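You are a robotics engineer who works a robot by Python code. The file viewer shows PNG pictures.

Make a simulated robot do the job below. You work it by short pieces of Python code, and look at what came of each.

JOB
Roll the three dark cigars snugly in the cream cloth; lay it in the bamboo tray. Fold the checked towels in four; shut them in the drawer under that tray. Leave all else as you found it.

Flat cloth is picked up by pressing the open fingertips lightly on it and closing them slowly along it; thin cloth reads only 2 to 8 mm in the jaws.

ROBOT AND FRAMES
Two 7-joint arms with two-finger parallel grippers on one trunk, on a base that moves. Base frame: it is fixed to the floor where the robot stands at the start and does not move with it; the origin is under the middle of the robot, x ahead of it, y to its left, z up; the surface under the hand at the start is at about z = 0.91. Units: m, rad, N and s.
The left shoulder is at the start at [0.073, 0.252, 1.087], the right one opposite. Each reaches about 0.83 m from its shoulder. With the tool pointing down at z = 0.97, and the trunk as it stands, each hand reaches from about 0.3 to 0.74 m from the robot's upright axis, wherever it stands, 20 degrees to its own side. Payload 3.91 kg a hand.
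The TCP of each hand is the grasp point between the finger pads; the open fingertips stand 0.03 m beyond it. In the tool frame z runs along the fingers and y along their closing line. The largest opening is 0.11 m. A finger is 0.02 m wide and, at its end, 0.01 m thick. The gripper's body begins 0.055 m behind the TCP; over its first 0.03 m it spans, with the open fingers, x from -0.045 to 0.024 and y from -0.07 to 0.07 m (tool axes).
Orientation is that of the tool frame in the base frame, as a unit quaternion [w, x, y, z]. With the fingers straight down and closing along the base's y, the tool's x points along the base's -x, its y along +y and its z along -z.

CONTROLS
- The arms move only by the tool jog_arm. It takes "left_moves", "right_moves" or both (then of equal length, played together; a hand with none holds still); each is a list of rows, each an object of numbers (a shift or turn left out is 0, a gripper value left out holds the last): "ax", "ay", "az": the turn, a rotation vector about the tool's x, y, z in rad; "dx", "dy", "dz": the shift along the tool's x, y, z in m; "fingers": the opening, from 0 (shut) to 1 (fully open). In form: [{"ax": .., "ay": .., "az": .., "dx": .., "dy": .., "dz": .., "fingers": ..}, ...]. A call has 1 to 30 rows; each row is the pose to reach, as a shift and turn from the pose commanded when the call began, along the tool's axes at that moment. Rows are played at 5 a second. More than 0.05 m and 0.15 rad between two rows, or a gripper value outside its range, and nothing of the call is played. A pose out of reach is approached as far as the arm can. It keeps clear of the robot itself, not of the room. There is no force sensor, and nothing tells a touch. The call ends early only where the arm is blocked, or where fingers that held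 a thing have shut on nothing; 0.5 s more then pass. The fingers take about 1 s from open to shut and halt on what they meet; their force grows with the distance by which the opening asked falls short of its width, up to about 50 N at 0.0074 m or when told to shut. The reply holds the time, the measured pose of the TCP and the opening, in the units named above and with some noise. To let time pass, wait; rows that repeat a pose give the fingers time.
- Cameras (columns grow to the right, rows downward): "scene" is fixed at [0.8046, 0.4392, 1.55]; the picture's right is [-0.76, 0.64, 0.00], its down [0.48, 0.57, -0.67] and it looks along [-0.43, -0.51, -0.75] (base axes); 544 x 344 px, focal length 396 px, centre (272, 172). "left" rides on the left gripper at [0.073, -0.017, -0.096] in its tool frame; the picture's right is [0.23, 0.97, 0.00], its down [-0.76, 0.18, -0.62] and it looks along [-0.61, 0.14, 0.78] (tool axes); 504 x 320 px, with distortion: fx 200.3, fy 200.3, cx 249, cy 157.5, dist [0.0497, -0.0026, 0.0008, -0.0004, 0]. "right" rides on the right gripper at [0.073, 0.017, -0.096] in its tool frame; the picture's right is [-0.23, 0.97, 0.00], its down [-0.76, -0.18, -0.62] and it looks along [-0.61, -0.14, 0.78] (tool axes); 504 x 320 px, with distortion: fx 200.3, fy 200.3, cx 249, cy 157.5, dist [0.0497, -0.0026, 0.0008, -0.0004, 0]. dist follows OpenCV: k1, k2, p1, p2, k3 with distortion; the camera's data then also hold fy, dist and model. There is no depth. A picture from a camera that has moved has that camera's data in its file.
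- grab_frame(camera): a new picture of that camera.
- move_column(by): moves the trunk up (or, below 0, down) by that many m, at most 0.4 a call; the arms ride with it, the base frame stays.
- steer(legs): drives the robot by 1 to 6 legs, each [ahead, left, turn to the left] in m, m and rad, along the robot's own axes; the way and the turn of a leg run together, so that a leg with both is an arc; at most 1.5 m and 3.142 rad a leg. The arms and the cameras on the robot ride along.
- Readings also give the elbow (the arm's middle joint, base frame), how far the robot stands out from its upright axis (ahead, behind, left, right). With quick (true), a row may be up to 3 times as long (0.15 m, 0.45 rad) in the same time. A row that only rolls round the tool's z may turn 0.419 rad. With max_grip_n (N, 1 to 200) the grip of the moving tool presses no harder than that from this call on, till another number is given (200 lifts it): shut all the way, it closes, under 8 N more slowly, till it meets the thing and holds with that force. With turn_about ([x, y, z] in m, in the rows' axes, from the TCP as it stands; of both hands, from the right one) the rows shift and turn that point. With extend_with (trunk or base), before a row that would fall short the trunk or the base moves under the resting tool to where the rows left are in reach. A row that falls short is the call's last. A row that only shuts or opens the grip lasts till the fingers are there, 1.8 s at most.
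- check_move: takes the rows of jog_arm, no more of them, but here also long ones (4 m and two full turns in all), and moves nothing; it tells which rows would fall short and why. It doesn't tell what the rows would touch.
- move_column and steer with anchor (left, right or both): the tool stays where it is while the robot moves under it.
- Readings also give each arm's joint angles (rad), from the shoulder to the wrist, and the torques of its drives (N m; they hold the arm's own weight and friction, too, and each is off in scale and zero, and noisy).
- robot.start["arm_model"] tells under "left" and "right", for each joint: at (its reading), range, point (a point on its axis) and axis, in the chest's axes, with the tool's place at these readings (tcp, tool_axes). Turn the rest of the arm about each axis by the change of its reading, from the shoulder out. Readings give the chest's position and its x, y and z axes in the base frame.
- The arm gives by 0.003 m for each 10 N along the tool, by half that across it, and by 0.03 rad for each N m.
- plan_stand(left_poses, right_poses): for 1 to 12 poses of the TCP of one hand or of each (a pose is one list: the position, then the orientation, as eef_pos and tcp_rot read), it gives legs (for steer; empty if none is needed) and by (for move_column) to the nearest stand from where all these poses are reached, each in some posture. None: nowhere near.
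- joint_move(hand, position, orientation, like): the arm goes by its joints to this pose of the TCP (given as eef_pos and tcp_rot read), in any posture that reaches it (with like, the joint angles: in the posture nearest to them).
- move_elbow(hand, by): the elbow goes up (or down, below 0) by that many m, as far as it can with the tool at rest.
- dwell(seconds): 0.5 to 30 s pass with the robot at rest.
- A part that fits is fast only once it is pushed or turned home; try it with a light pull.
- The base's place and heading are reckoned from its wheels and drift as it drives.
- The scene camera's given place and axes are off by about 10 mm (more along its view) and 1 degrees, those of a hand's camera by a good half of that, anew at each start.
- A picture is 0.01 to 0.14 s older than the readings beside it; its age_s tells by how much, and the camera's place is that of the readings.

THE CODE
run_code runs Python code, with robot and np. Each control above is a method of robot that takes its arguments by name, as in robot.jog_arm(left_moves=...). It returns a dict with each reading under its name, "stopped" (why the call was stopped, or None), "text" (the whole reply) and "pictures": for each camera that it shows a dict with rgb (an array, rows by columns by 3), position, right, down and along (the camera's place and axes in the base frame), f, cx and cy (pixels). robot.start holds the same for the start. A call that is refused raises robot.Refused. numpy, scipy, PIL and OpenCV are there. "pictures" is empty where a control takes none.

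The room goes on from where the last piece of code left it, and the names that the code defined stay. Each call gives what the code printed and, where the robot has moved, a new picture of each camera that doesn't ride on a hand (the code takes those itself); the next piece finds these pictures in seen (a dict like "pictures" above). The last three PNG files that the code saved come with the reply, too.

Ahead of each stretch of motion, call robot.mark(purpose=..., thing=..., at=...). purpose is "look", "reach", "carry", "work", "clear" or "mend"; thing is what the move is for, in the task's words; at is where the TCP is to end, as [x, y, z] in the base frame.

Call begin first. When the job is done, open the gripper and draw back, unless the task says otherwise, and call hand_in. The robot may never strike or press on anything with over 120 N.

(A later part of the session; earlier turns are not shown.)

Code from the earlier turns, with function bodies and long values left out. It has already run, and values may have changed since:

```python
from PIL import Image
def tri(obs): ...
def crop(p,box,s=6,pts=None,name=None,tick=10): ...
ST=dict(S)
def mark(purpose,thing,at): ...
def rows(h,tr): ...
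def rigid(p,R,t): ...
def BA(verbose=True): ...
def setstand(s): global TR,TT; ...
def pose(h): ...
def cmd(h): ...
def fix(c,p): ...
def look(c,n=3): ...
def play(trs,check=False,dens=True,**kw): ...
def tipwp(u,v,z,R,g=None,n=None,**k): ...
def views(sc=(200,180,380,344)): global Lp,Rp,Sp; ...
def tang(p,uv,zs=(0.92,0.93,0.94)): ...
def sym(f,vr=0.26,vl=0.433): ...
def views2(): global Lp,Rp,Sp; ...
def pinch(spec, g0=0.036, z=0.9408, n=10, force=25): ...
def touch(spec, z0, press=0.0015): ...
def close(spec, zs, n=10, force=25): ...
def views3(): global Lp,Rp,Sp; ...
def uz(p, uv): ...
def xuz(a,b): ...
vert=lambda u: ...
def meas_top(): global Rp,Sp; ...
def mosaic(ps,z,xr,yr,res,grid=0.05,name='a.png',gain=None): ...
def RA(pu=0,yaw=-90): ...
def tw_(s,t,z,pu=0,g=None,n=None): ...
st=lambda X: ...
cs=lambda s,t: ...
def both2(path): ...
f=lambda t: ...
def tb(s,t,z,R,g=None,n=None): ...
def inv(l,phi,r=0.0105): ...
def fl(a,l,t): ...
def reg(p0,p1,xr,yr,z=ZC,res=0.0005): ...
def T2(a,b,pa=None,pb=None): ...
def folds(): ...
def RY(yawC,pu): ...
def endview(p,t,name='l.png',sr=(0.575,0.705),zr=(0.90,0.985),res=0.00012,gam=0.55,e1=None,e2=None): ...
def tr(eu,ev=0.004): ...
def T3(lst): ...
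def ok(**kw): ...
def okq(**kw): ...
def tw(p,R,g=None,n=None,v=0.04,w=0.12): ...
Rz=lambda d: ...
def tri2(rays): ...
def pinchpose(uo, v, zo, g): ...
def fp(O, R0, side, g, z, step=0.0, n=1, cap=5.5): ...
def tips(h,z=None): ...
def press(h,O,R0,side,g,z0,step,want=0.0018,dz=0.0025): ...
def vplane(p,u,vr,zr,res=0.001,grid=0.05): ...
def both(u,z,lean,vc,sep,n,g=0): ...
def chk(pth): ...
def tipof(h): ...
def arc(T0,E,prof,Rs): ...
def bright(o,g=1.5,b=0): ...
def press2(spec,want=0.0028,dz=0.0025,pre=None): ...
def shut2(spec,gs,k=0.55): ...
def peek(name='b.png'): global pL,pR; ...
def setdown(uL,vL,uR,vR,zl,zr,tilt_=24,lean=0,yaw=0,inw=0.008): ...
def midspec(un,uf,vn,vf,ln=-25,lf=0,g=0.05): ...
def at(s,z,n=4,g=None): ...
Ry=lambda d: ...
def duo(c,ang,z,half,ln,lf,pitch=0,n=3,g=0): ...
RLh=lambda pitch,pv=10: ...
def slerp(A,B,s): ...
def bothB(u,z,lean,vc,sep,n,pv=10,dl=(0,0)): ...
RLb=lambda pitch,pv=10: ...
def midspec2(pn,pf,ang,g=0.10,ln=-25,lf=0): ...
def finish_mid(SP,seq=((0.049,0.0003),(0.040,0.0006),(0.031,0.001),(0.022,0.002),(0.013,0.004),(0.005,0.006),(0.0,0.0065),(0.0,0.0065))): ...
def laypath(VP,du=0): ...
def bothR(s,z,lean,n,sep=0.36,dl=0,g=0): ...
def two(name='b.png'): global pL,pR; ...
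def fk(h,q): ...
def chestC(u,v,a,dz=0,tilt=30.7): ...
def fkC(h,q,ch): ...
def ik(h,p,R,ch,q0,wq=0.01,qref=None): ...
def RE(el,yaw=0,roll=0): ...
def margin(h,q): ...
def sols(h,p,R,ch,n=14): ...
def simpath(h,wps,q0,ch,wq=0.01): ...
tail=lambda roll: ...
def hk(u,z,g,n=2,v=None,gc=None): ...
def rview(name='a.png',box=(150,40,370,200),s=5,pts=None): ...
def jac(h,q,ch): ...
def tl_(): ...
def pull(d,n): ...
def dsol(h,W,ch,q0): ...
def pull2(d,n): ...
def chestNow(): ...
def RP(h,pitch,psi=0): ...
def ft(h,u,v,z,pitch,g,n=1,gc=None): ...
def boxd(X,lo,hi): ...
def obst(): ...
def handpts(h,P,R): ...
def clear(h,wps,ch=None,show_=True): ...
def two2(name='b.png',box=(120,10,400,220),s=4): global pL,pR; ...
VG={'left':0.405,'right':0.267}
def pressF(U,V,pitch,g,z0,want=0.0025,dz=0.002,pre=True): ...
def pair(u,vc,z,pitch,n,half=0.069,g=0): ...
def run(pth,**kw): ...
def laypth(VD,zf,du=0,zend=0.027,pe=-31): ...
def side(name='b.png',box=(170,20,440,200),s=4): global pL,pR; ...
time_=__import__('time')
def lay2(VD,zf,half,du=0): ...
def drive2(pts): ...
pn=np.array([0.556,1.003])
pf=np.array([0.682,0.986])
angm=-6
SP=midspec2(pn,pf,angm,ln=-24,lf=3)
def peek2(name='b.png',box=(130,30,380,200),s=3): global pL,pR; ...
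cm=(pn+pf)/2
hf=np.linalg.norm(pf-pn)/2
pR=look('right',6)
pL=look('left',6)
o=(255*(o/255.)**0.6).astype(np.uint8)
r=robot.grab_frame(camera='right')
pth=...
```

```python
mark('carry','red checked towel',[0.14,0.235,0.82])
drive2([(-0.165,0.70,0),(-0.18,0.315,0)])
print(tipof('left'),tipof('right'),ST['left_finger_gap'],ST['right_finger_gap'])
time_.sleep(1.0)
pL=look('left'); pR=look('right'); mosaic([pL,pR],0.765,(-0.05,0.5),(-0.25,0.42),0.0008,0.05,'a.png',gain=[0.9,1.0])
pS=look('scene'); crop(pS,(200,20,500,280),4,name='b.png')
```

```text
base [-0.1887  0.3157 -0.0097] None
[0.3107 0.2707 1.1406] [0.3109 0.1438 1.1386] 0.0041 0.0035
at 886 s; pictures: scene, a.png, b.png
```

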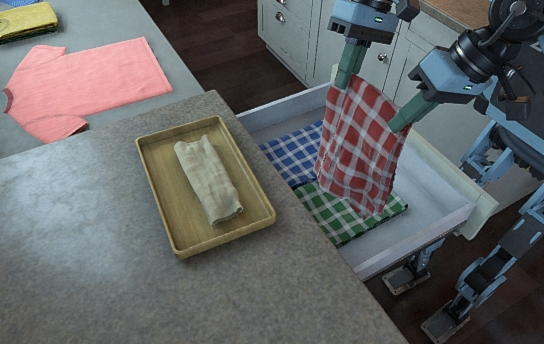

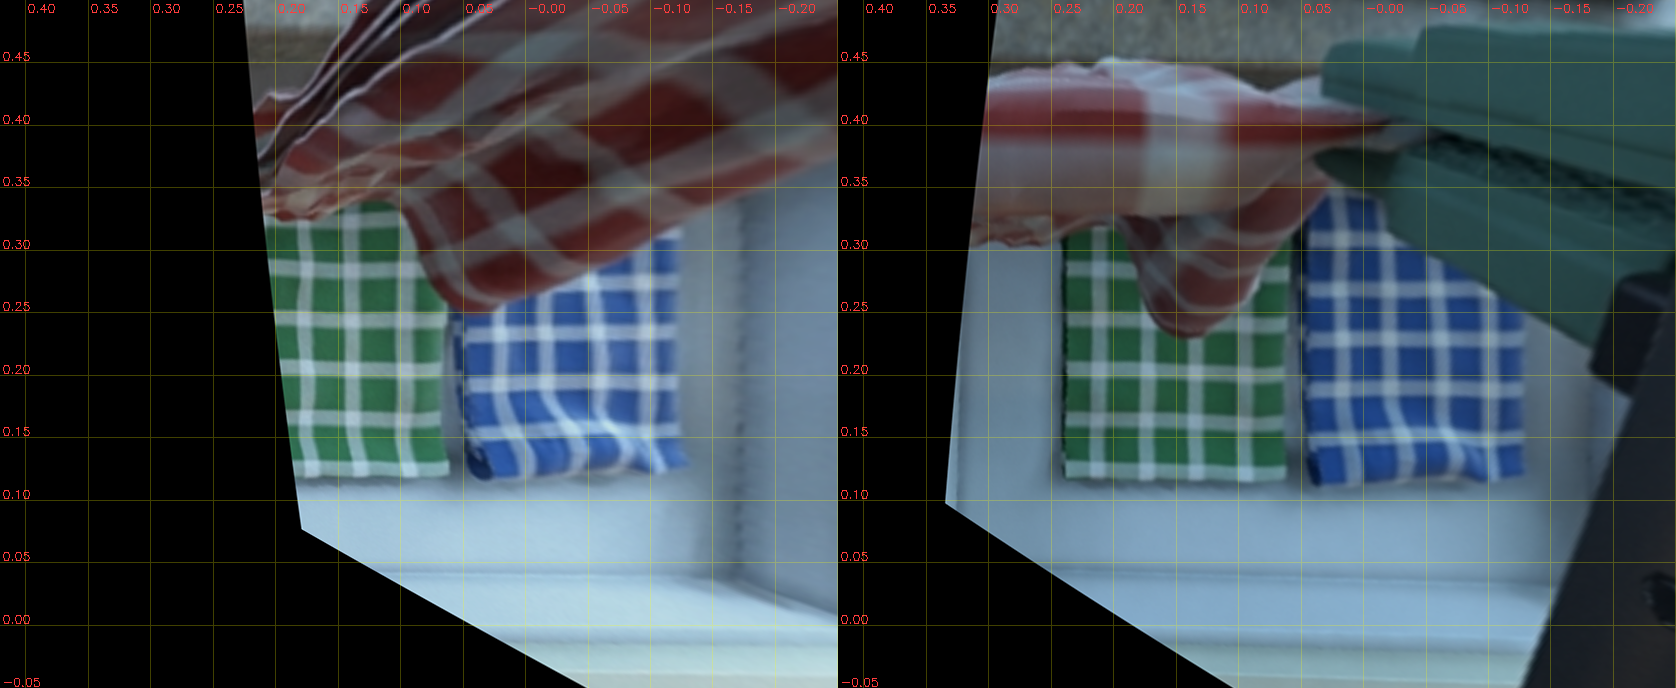

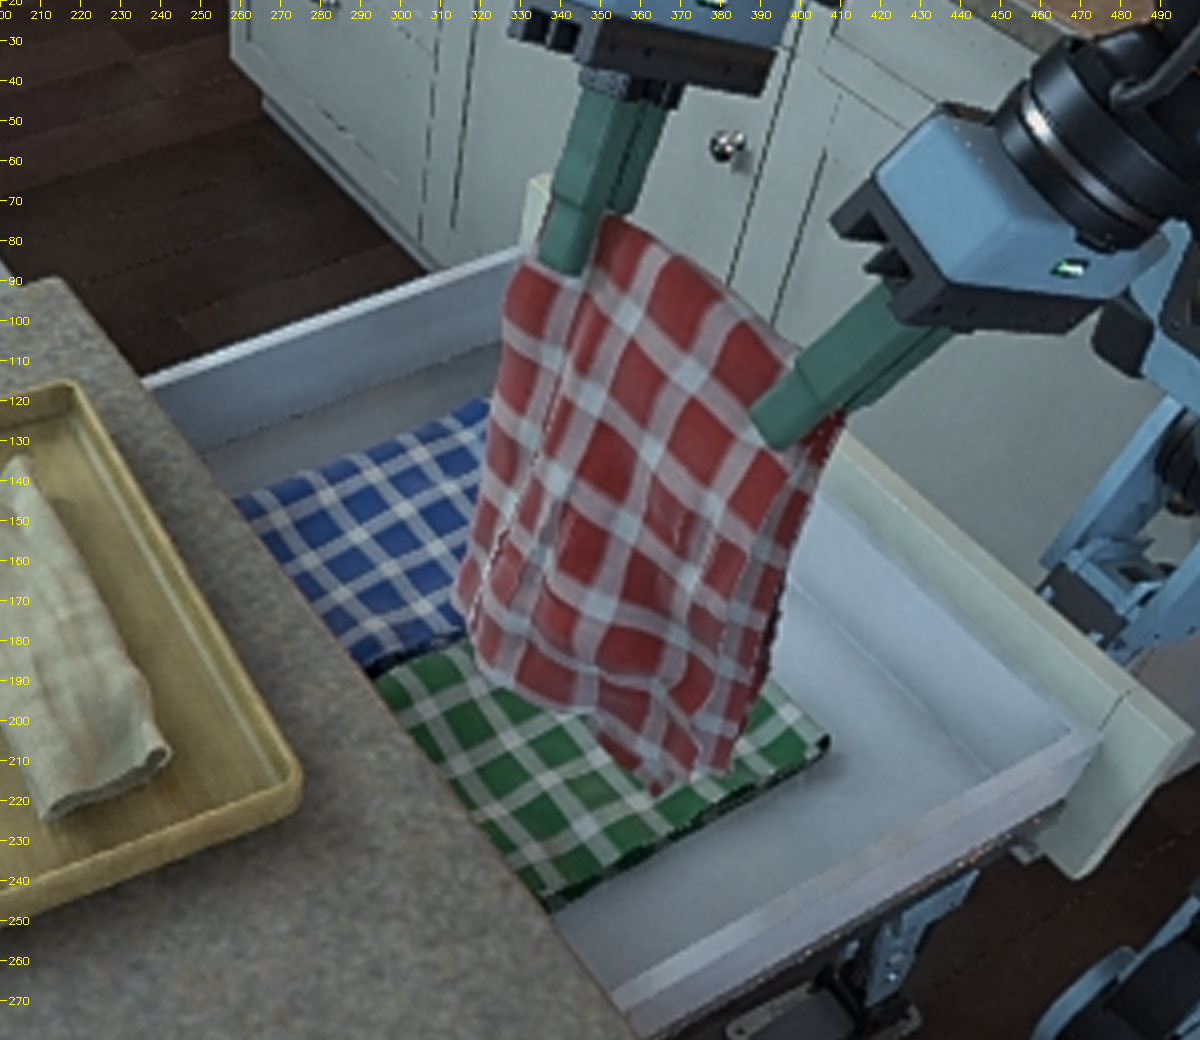

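```python
LN={'left':-15,'right':11}
VD=0.15; zf=0.765
P_=lambda u,z,p,n,g=0: pair(u,VD,zf+z,p,n,hf,g)
lay=[pair(0.335,0.17,1.065,-24,3,hf),P_(0.383,0.235,-24,4),P_(0.378,0.205,-24,2),P_(0.345,0.188,-24,2),P_(0.295,0.166,-25,3),P_(0.24,0.13,-25,3),P_(0.20,0.096,-22,3),P_(0.172,0.061,-19,3),P_(0.155,0.03,-17,3)]
print(chk(lay)); clear('right',[b for a,b in lay]); clear('left',[a for a,b in lay])
if chk(lay)=='OK':
    run(lay[:5]); print(ST['left_finger_gap'],ST['right_finger_gap'])
    side(box=(130,0,400,200)); pS=look('scene'); crop(pS,(230,80,450,280),5,name='a.png')
```

```text
OK
right 26 {('front', 'hand'): (0.034, 25)}
left 26 {('front', 'hand'): (0.033, 25), ('sideL', 'hand'): (0.022, 25)}
0.0041 0.0035
at 890 s; pictures: scene, b.png, a.png
```

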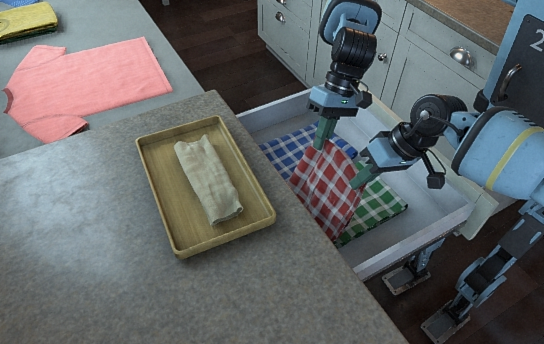

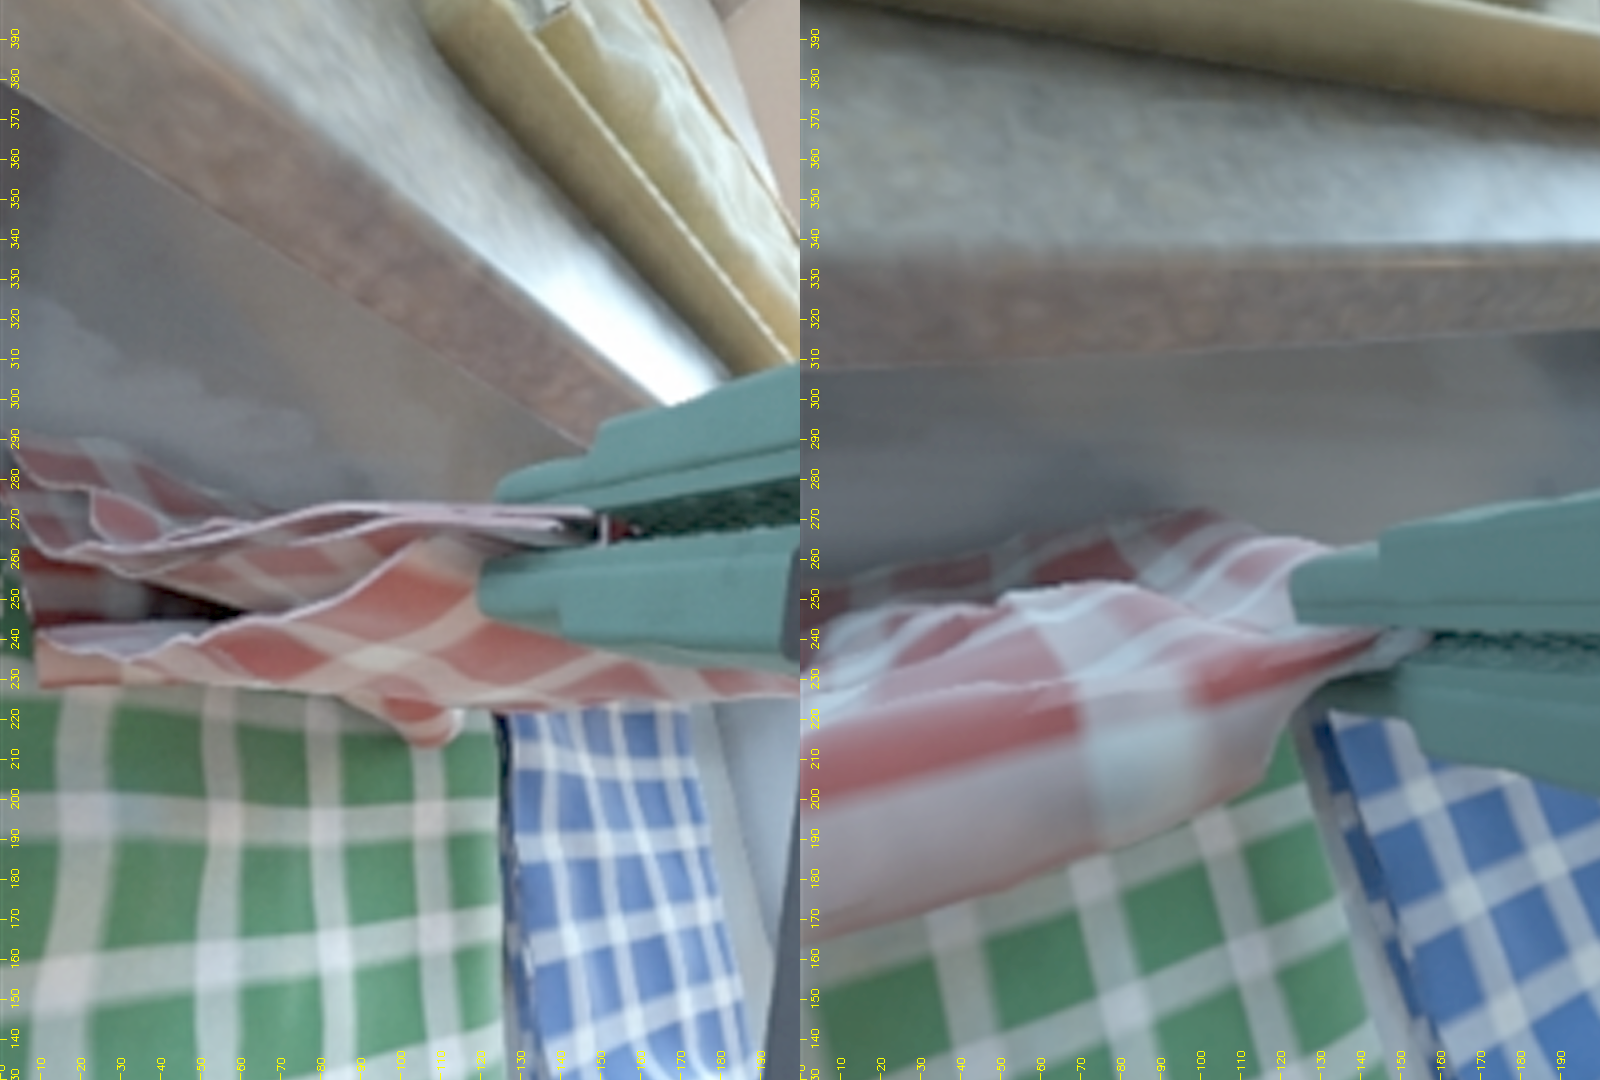

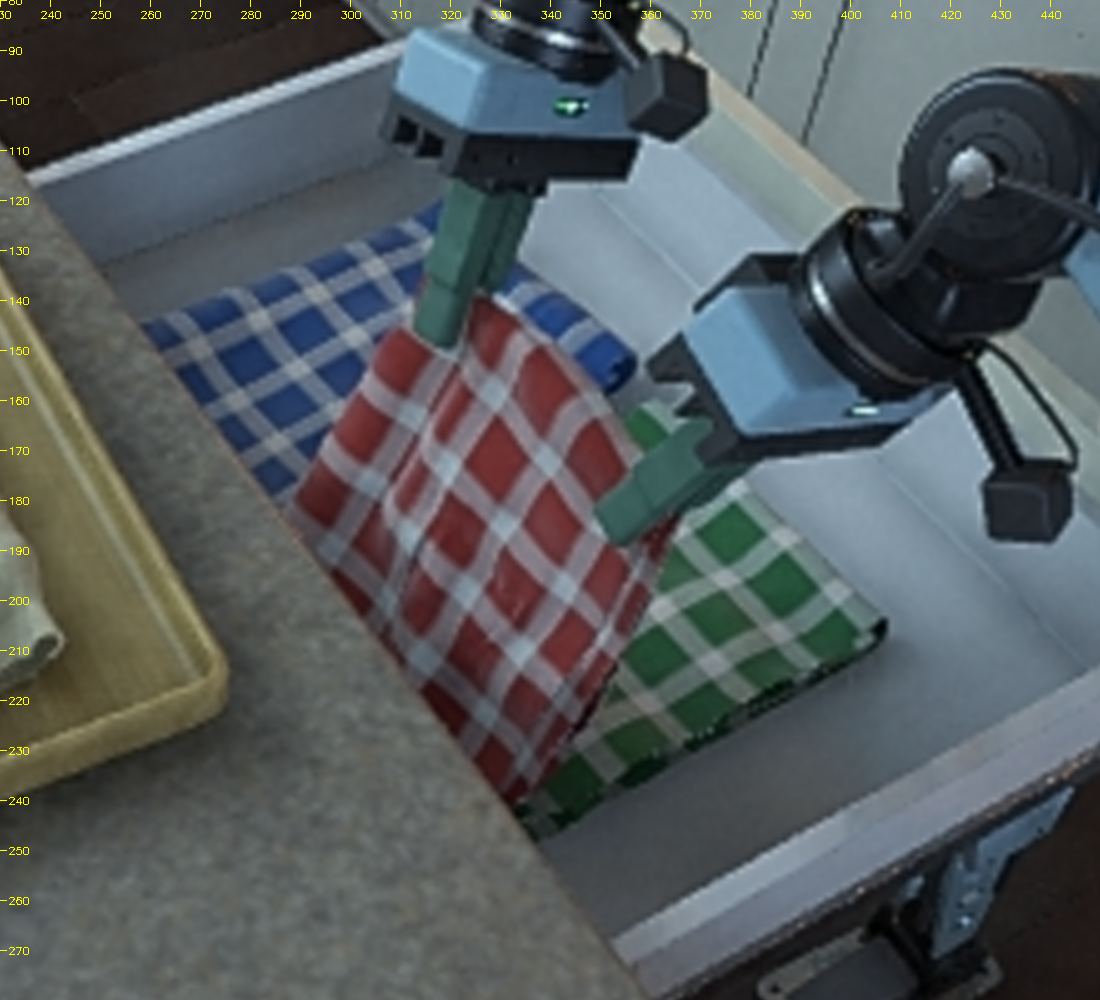

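```python
run([P_(0.255,0.158,-25,3)])
side(box=(130,0,400,200)); pS=look('scene'); crop(pS,(230,80,450,280),5,name='a.png')
```

```text
at 891 s; pictures: scene, b.png, a.png
```

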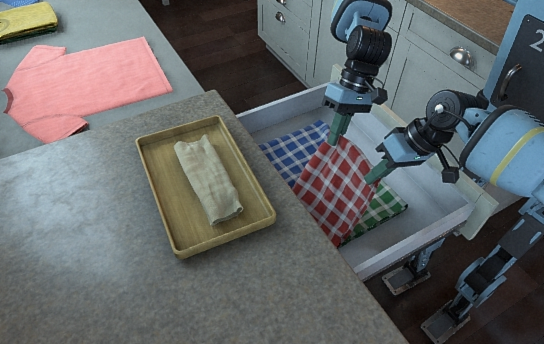

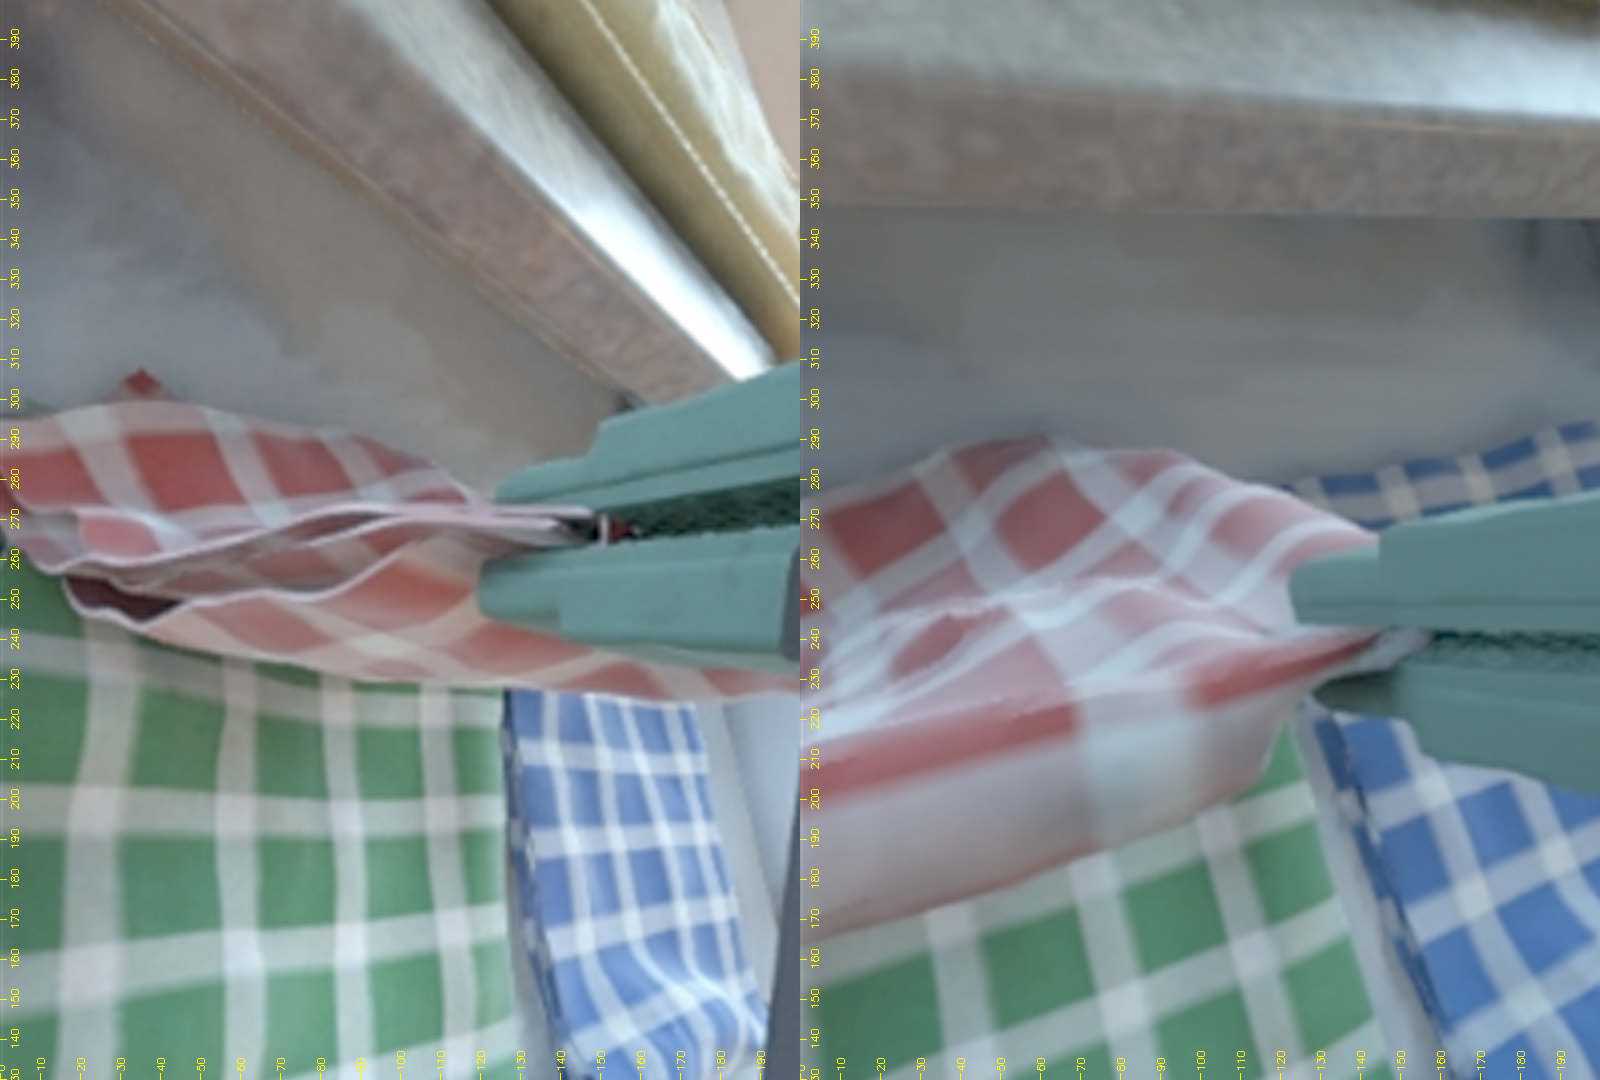

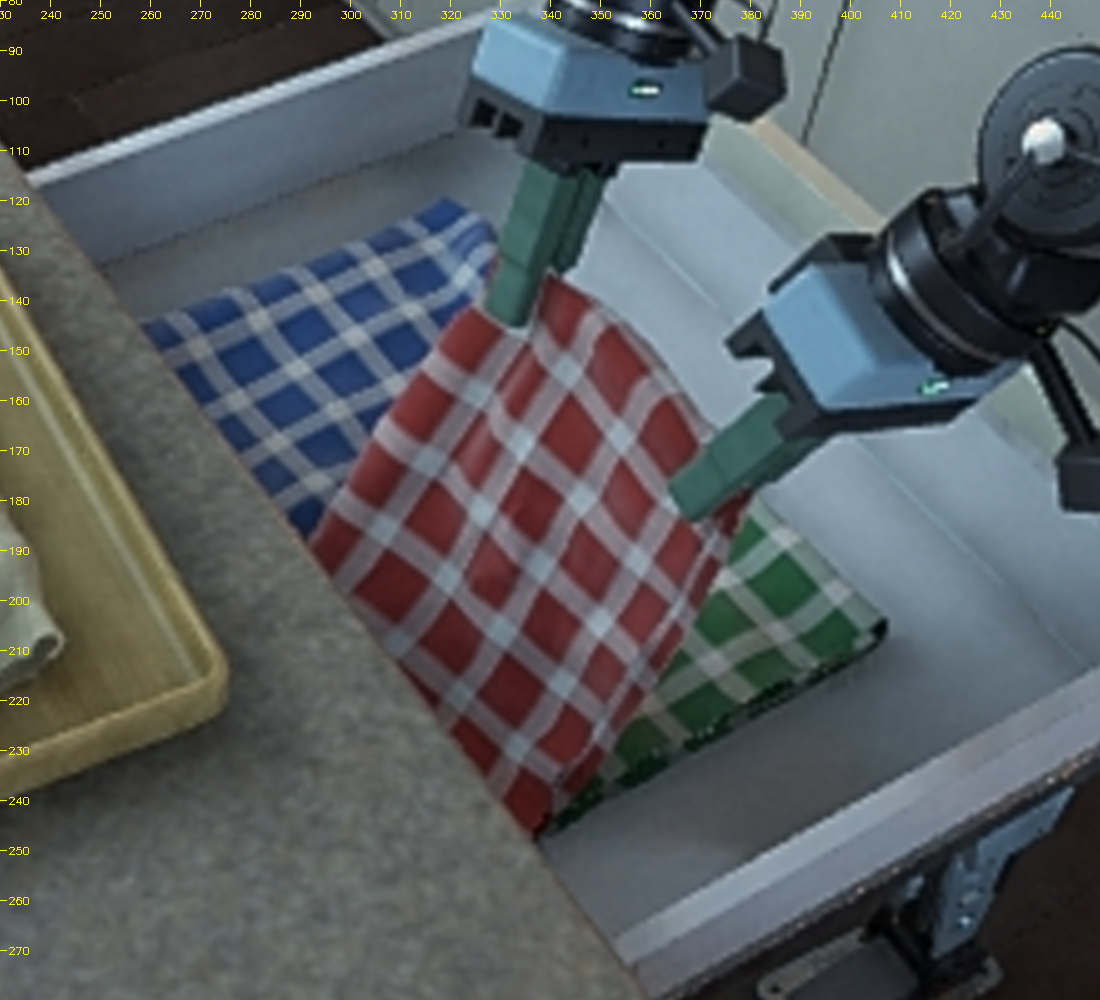

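```python
pL=look('left',8); pR=look('right',8)
o=crop(pL,(215,0,330,130),9); o=(255*(o/255.)**0.55).astype(np.uint8); Image.fromarray(np.rot90(o,1).copy()).save('b.png')
mosaic([pL,pR],0.77,(0.2,0.46),(0.0,0.30),0.0004,0.02,'a.png',gain=[1.8,2.2])
```

```text
at 891 s; pictures: b.png, a.png
```

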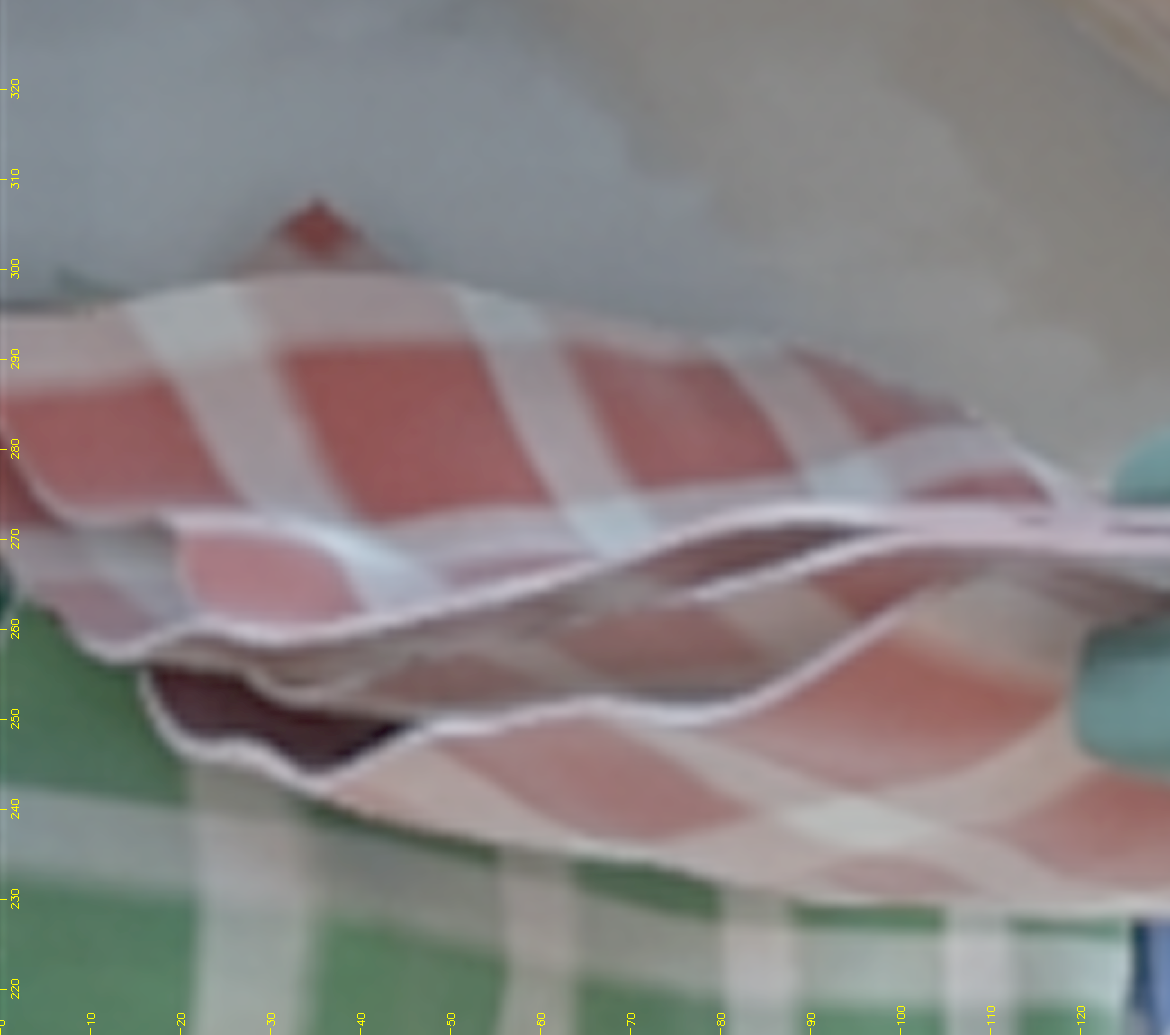

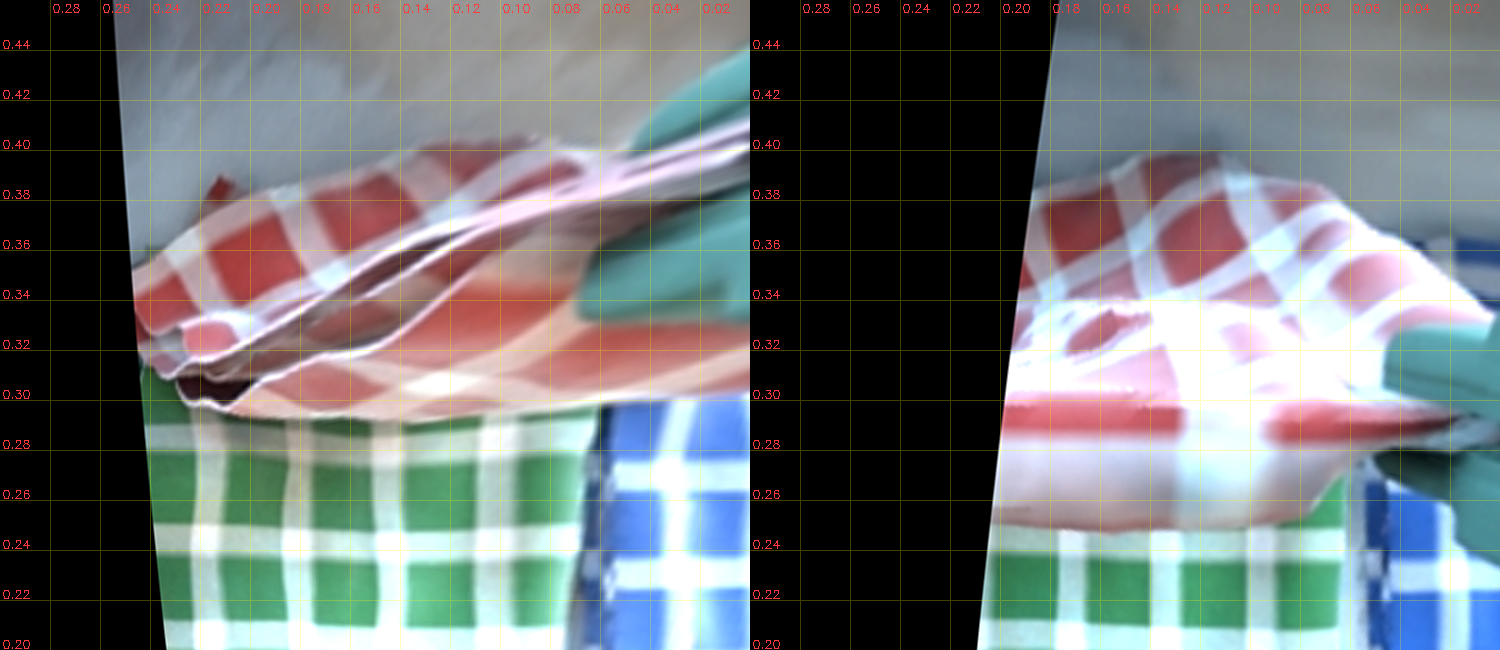

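```python
run([P_(0.225,0.125,-24,3),P_(0.195,0.09,-22,3),P_(0.172,0.057,-19,3),P_(0.158,0.03,-17,3)])
for h in VG: print(h,np.round((pose(h)[0]-cmd(h)[0])*1000,1),ST[h+'_finger_gap'])
side(box=(200,20,504,220)); pS=look('scene'); crop(pS,(230,80,450,280),5,name='a.png')
mosaic([pL,pR],0.772,(0.1,0.46),(0.0,0.30),0.0005,0.02,'c.png',gain=[1.6,1.9])
```

```text
left [-0.5 -0.8  1.3] 0.0041
right [-0.2  0.3  0.1] 0.0035
at 894 s; pictures: scene, b.png, a.png, c.png
```

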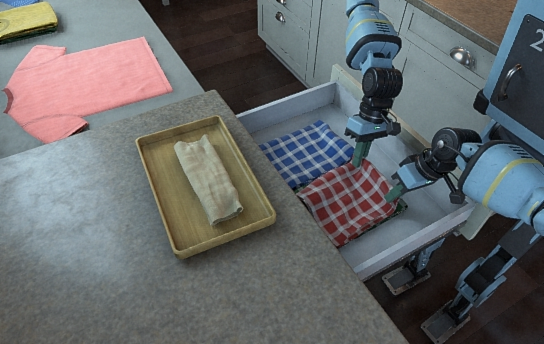

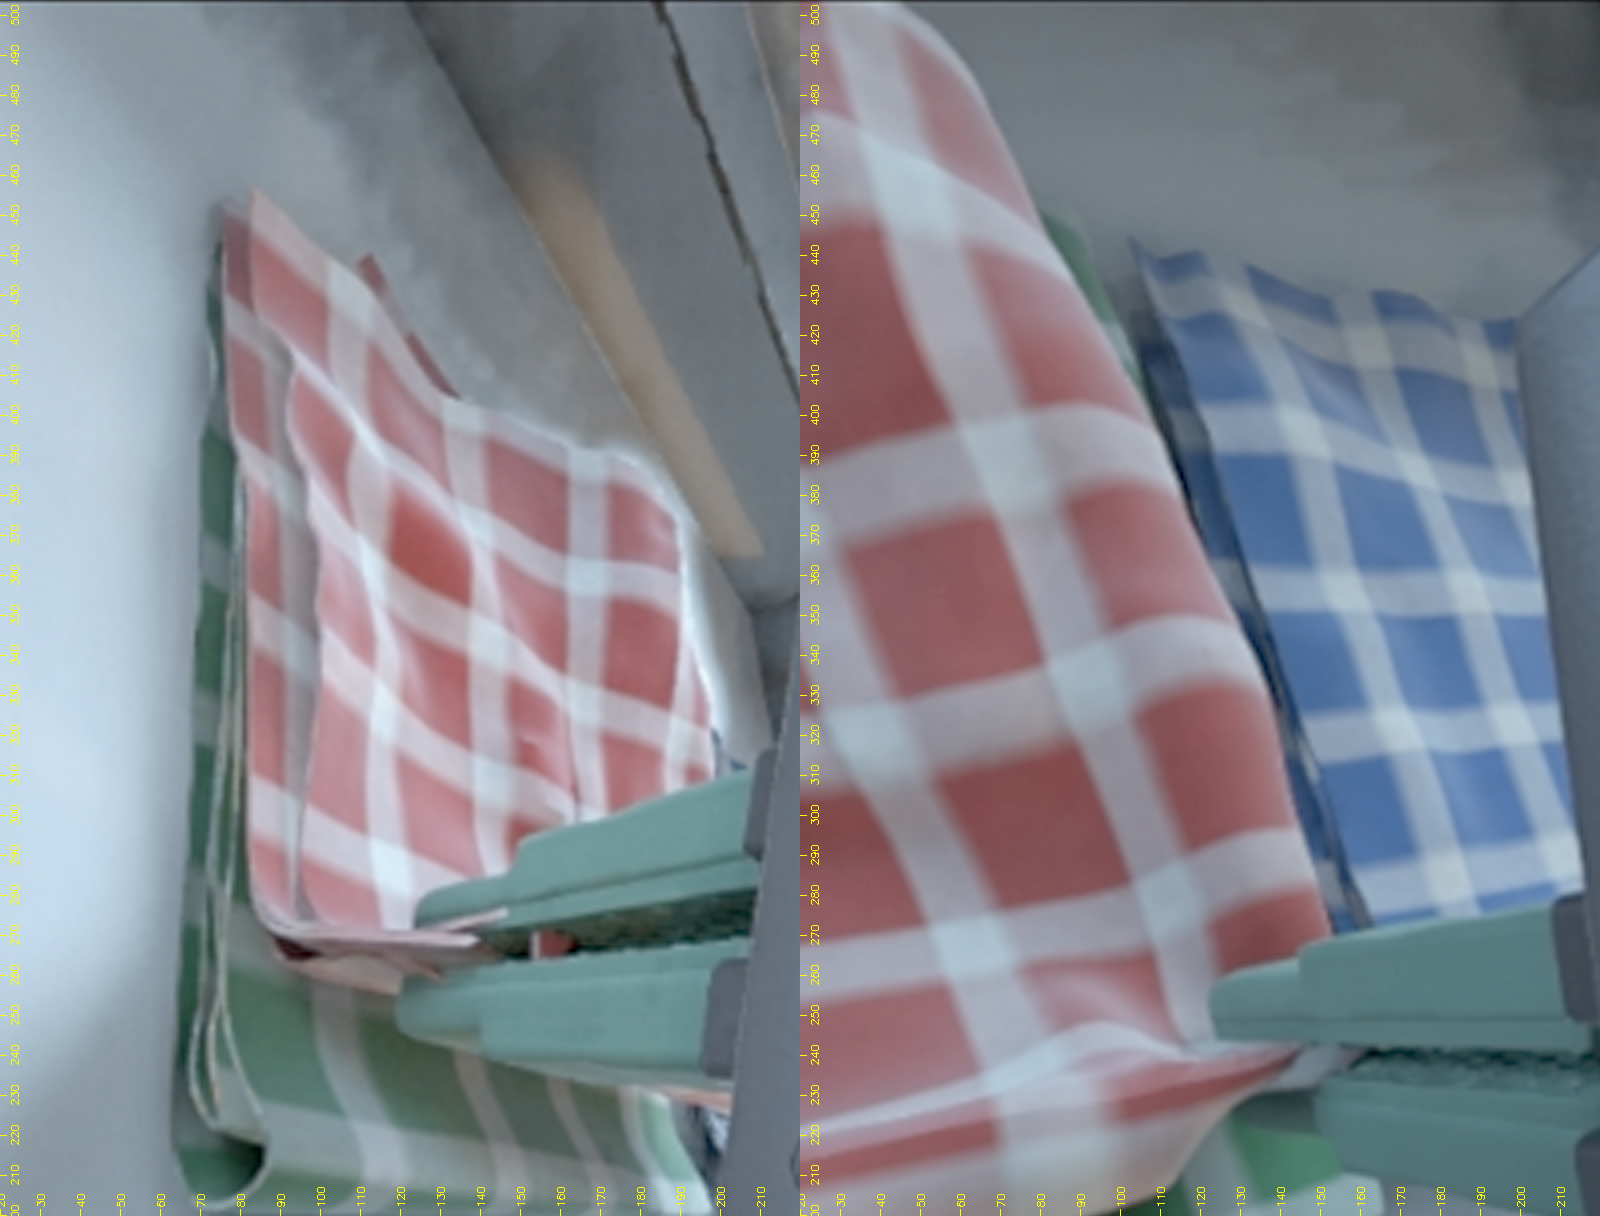

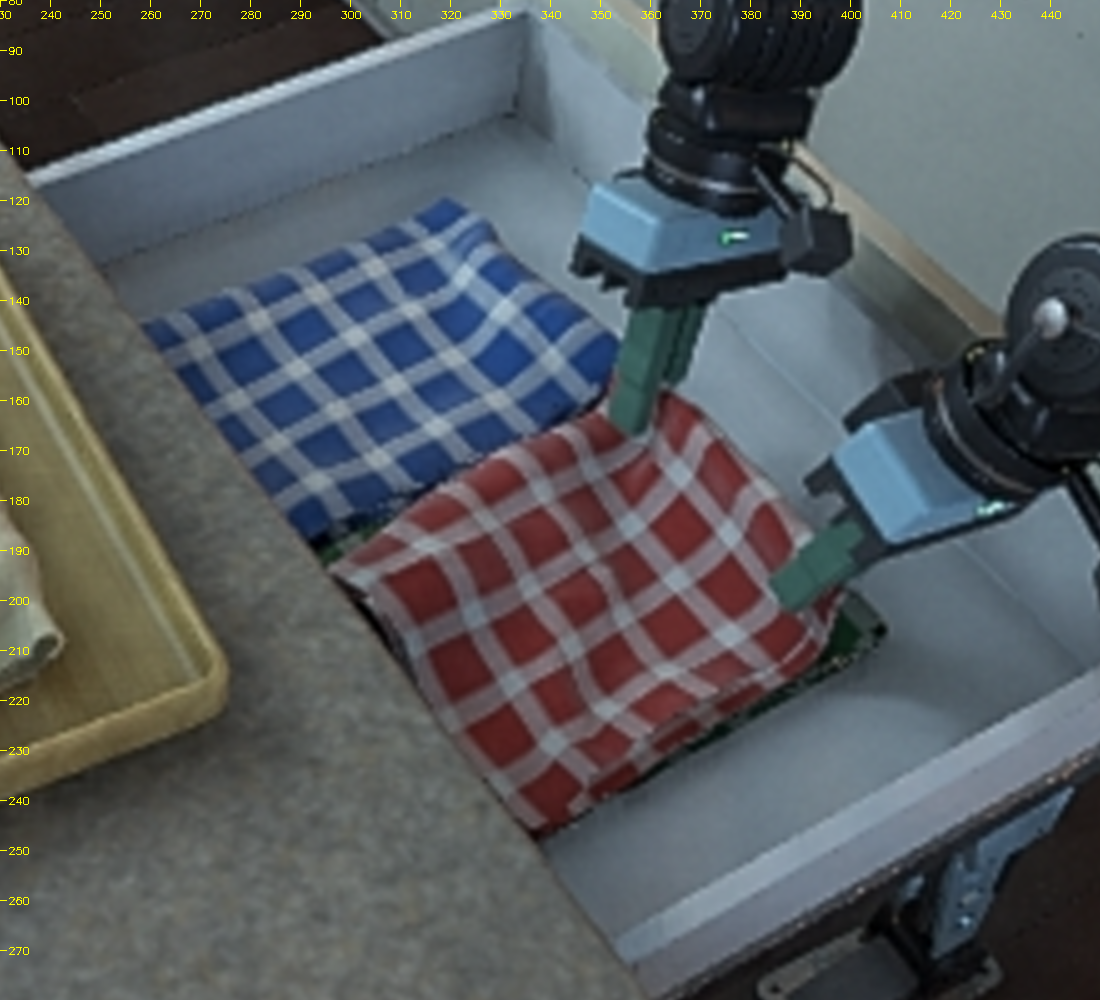

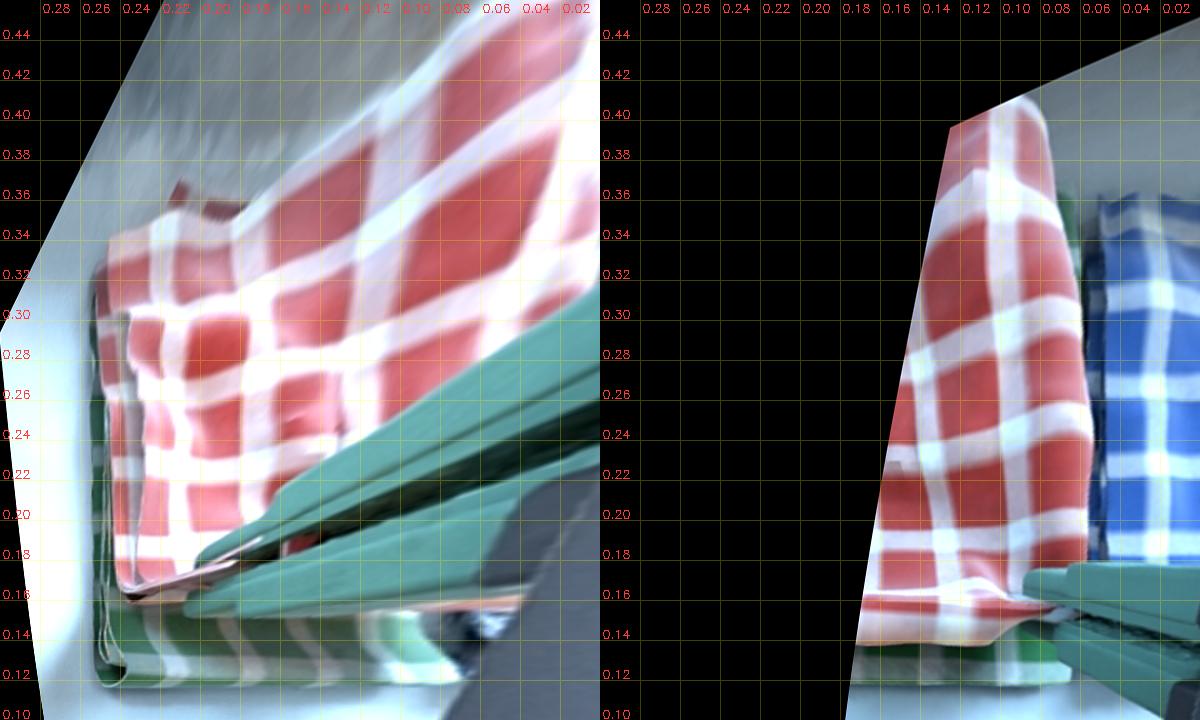

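```python
q=dict(pS); q['position']=pS['position']+np.array([-0.007,-0.02,0])
print('corner',tri([(pL,(377,189)),(pR,(497,52))]),tri([(q,(297,194.5)),(pL,(380,188))]))
print('stripe x',tri([(pL,(358,167)),(pR,(455,47))]),tri([(q,(316,188)),(pL,(358,167))]))
print('left corner',tri([(q,(337,246)),(pL,(456,84))]))
pS=look('scene',8); o=crop(pS,(270,150,410,260),8); o=(255*(o/255.)**0.6).astype(np.uint8); Image.fromarray(o).save('a.png')
```

```text
corner (array([0.3637, 0.0946, 0.802 ]), [0.0043, 0.0043]) (array([0.3582, 0.1033, 0.8105]), [0.0041, 0.0041])
stripe x (array([0.3569, 0.0991, 0.7703]), [0.0031, 0.0031]) (array([0.3109, 0.1171, 0.7968]), [0.0194, 0.0194])
left corner (array([0.3378, 0.2445, 0.7738]), [0.0015, 0.0015])
at 894 s; pictures: a.png
```

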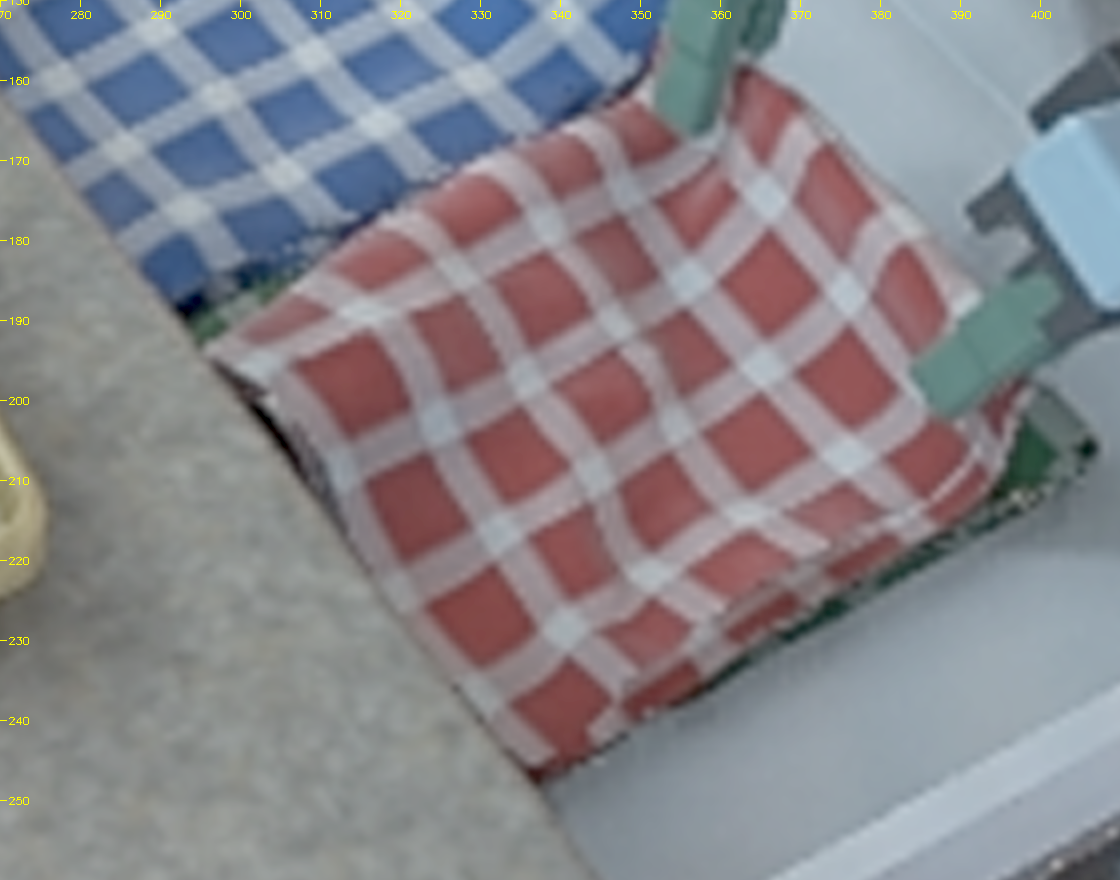

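```python
mark('mend','red checked towel',[0.36,0.175,1.02])
Q_=lambda u,v,z,p,n,g=0: pair(u,v,zf+z,p,n,hf,g)
back=[Q_(0.20,0.15,0.095,-21,3),Q_(0.27,0.145,0.17,-24,3),Q_(0.335,0.13,0.225,-24,3),Q_(0.375,0.105,0.245,-24,3)]
fw=[Q_(0.38,0.11,0.205,-24,2),Q_(0.35,0.14,0.187,-24,3),Q_(0.31,0.175,0.17,-24,3)]
print(chk(back+fw))
if chk(back+fw)=='OK':
    run(back); print(ST['left_finger_gap'],ST['right_finger_gap'])
    time_.sleep(1.0); side(box=(130,0,400,200)); mosaic([pL,pR],0.80,(0.2,0.46),(-0.04,0.26),0.0004,0.02,'a.png',gain=[1.6,1.9])
```

```text
OK
0.0041 0.0035
at 899 s; pictures: scene, b.png, a.png
```

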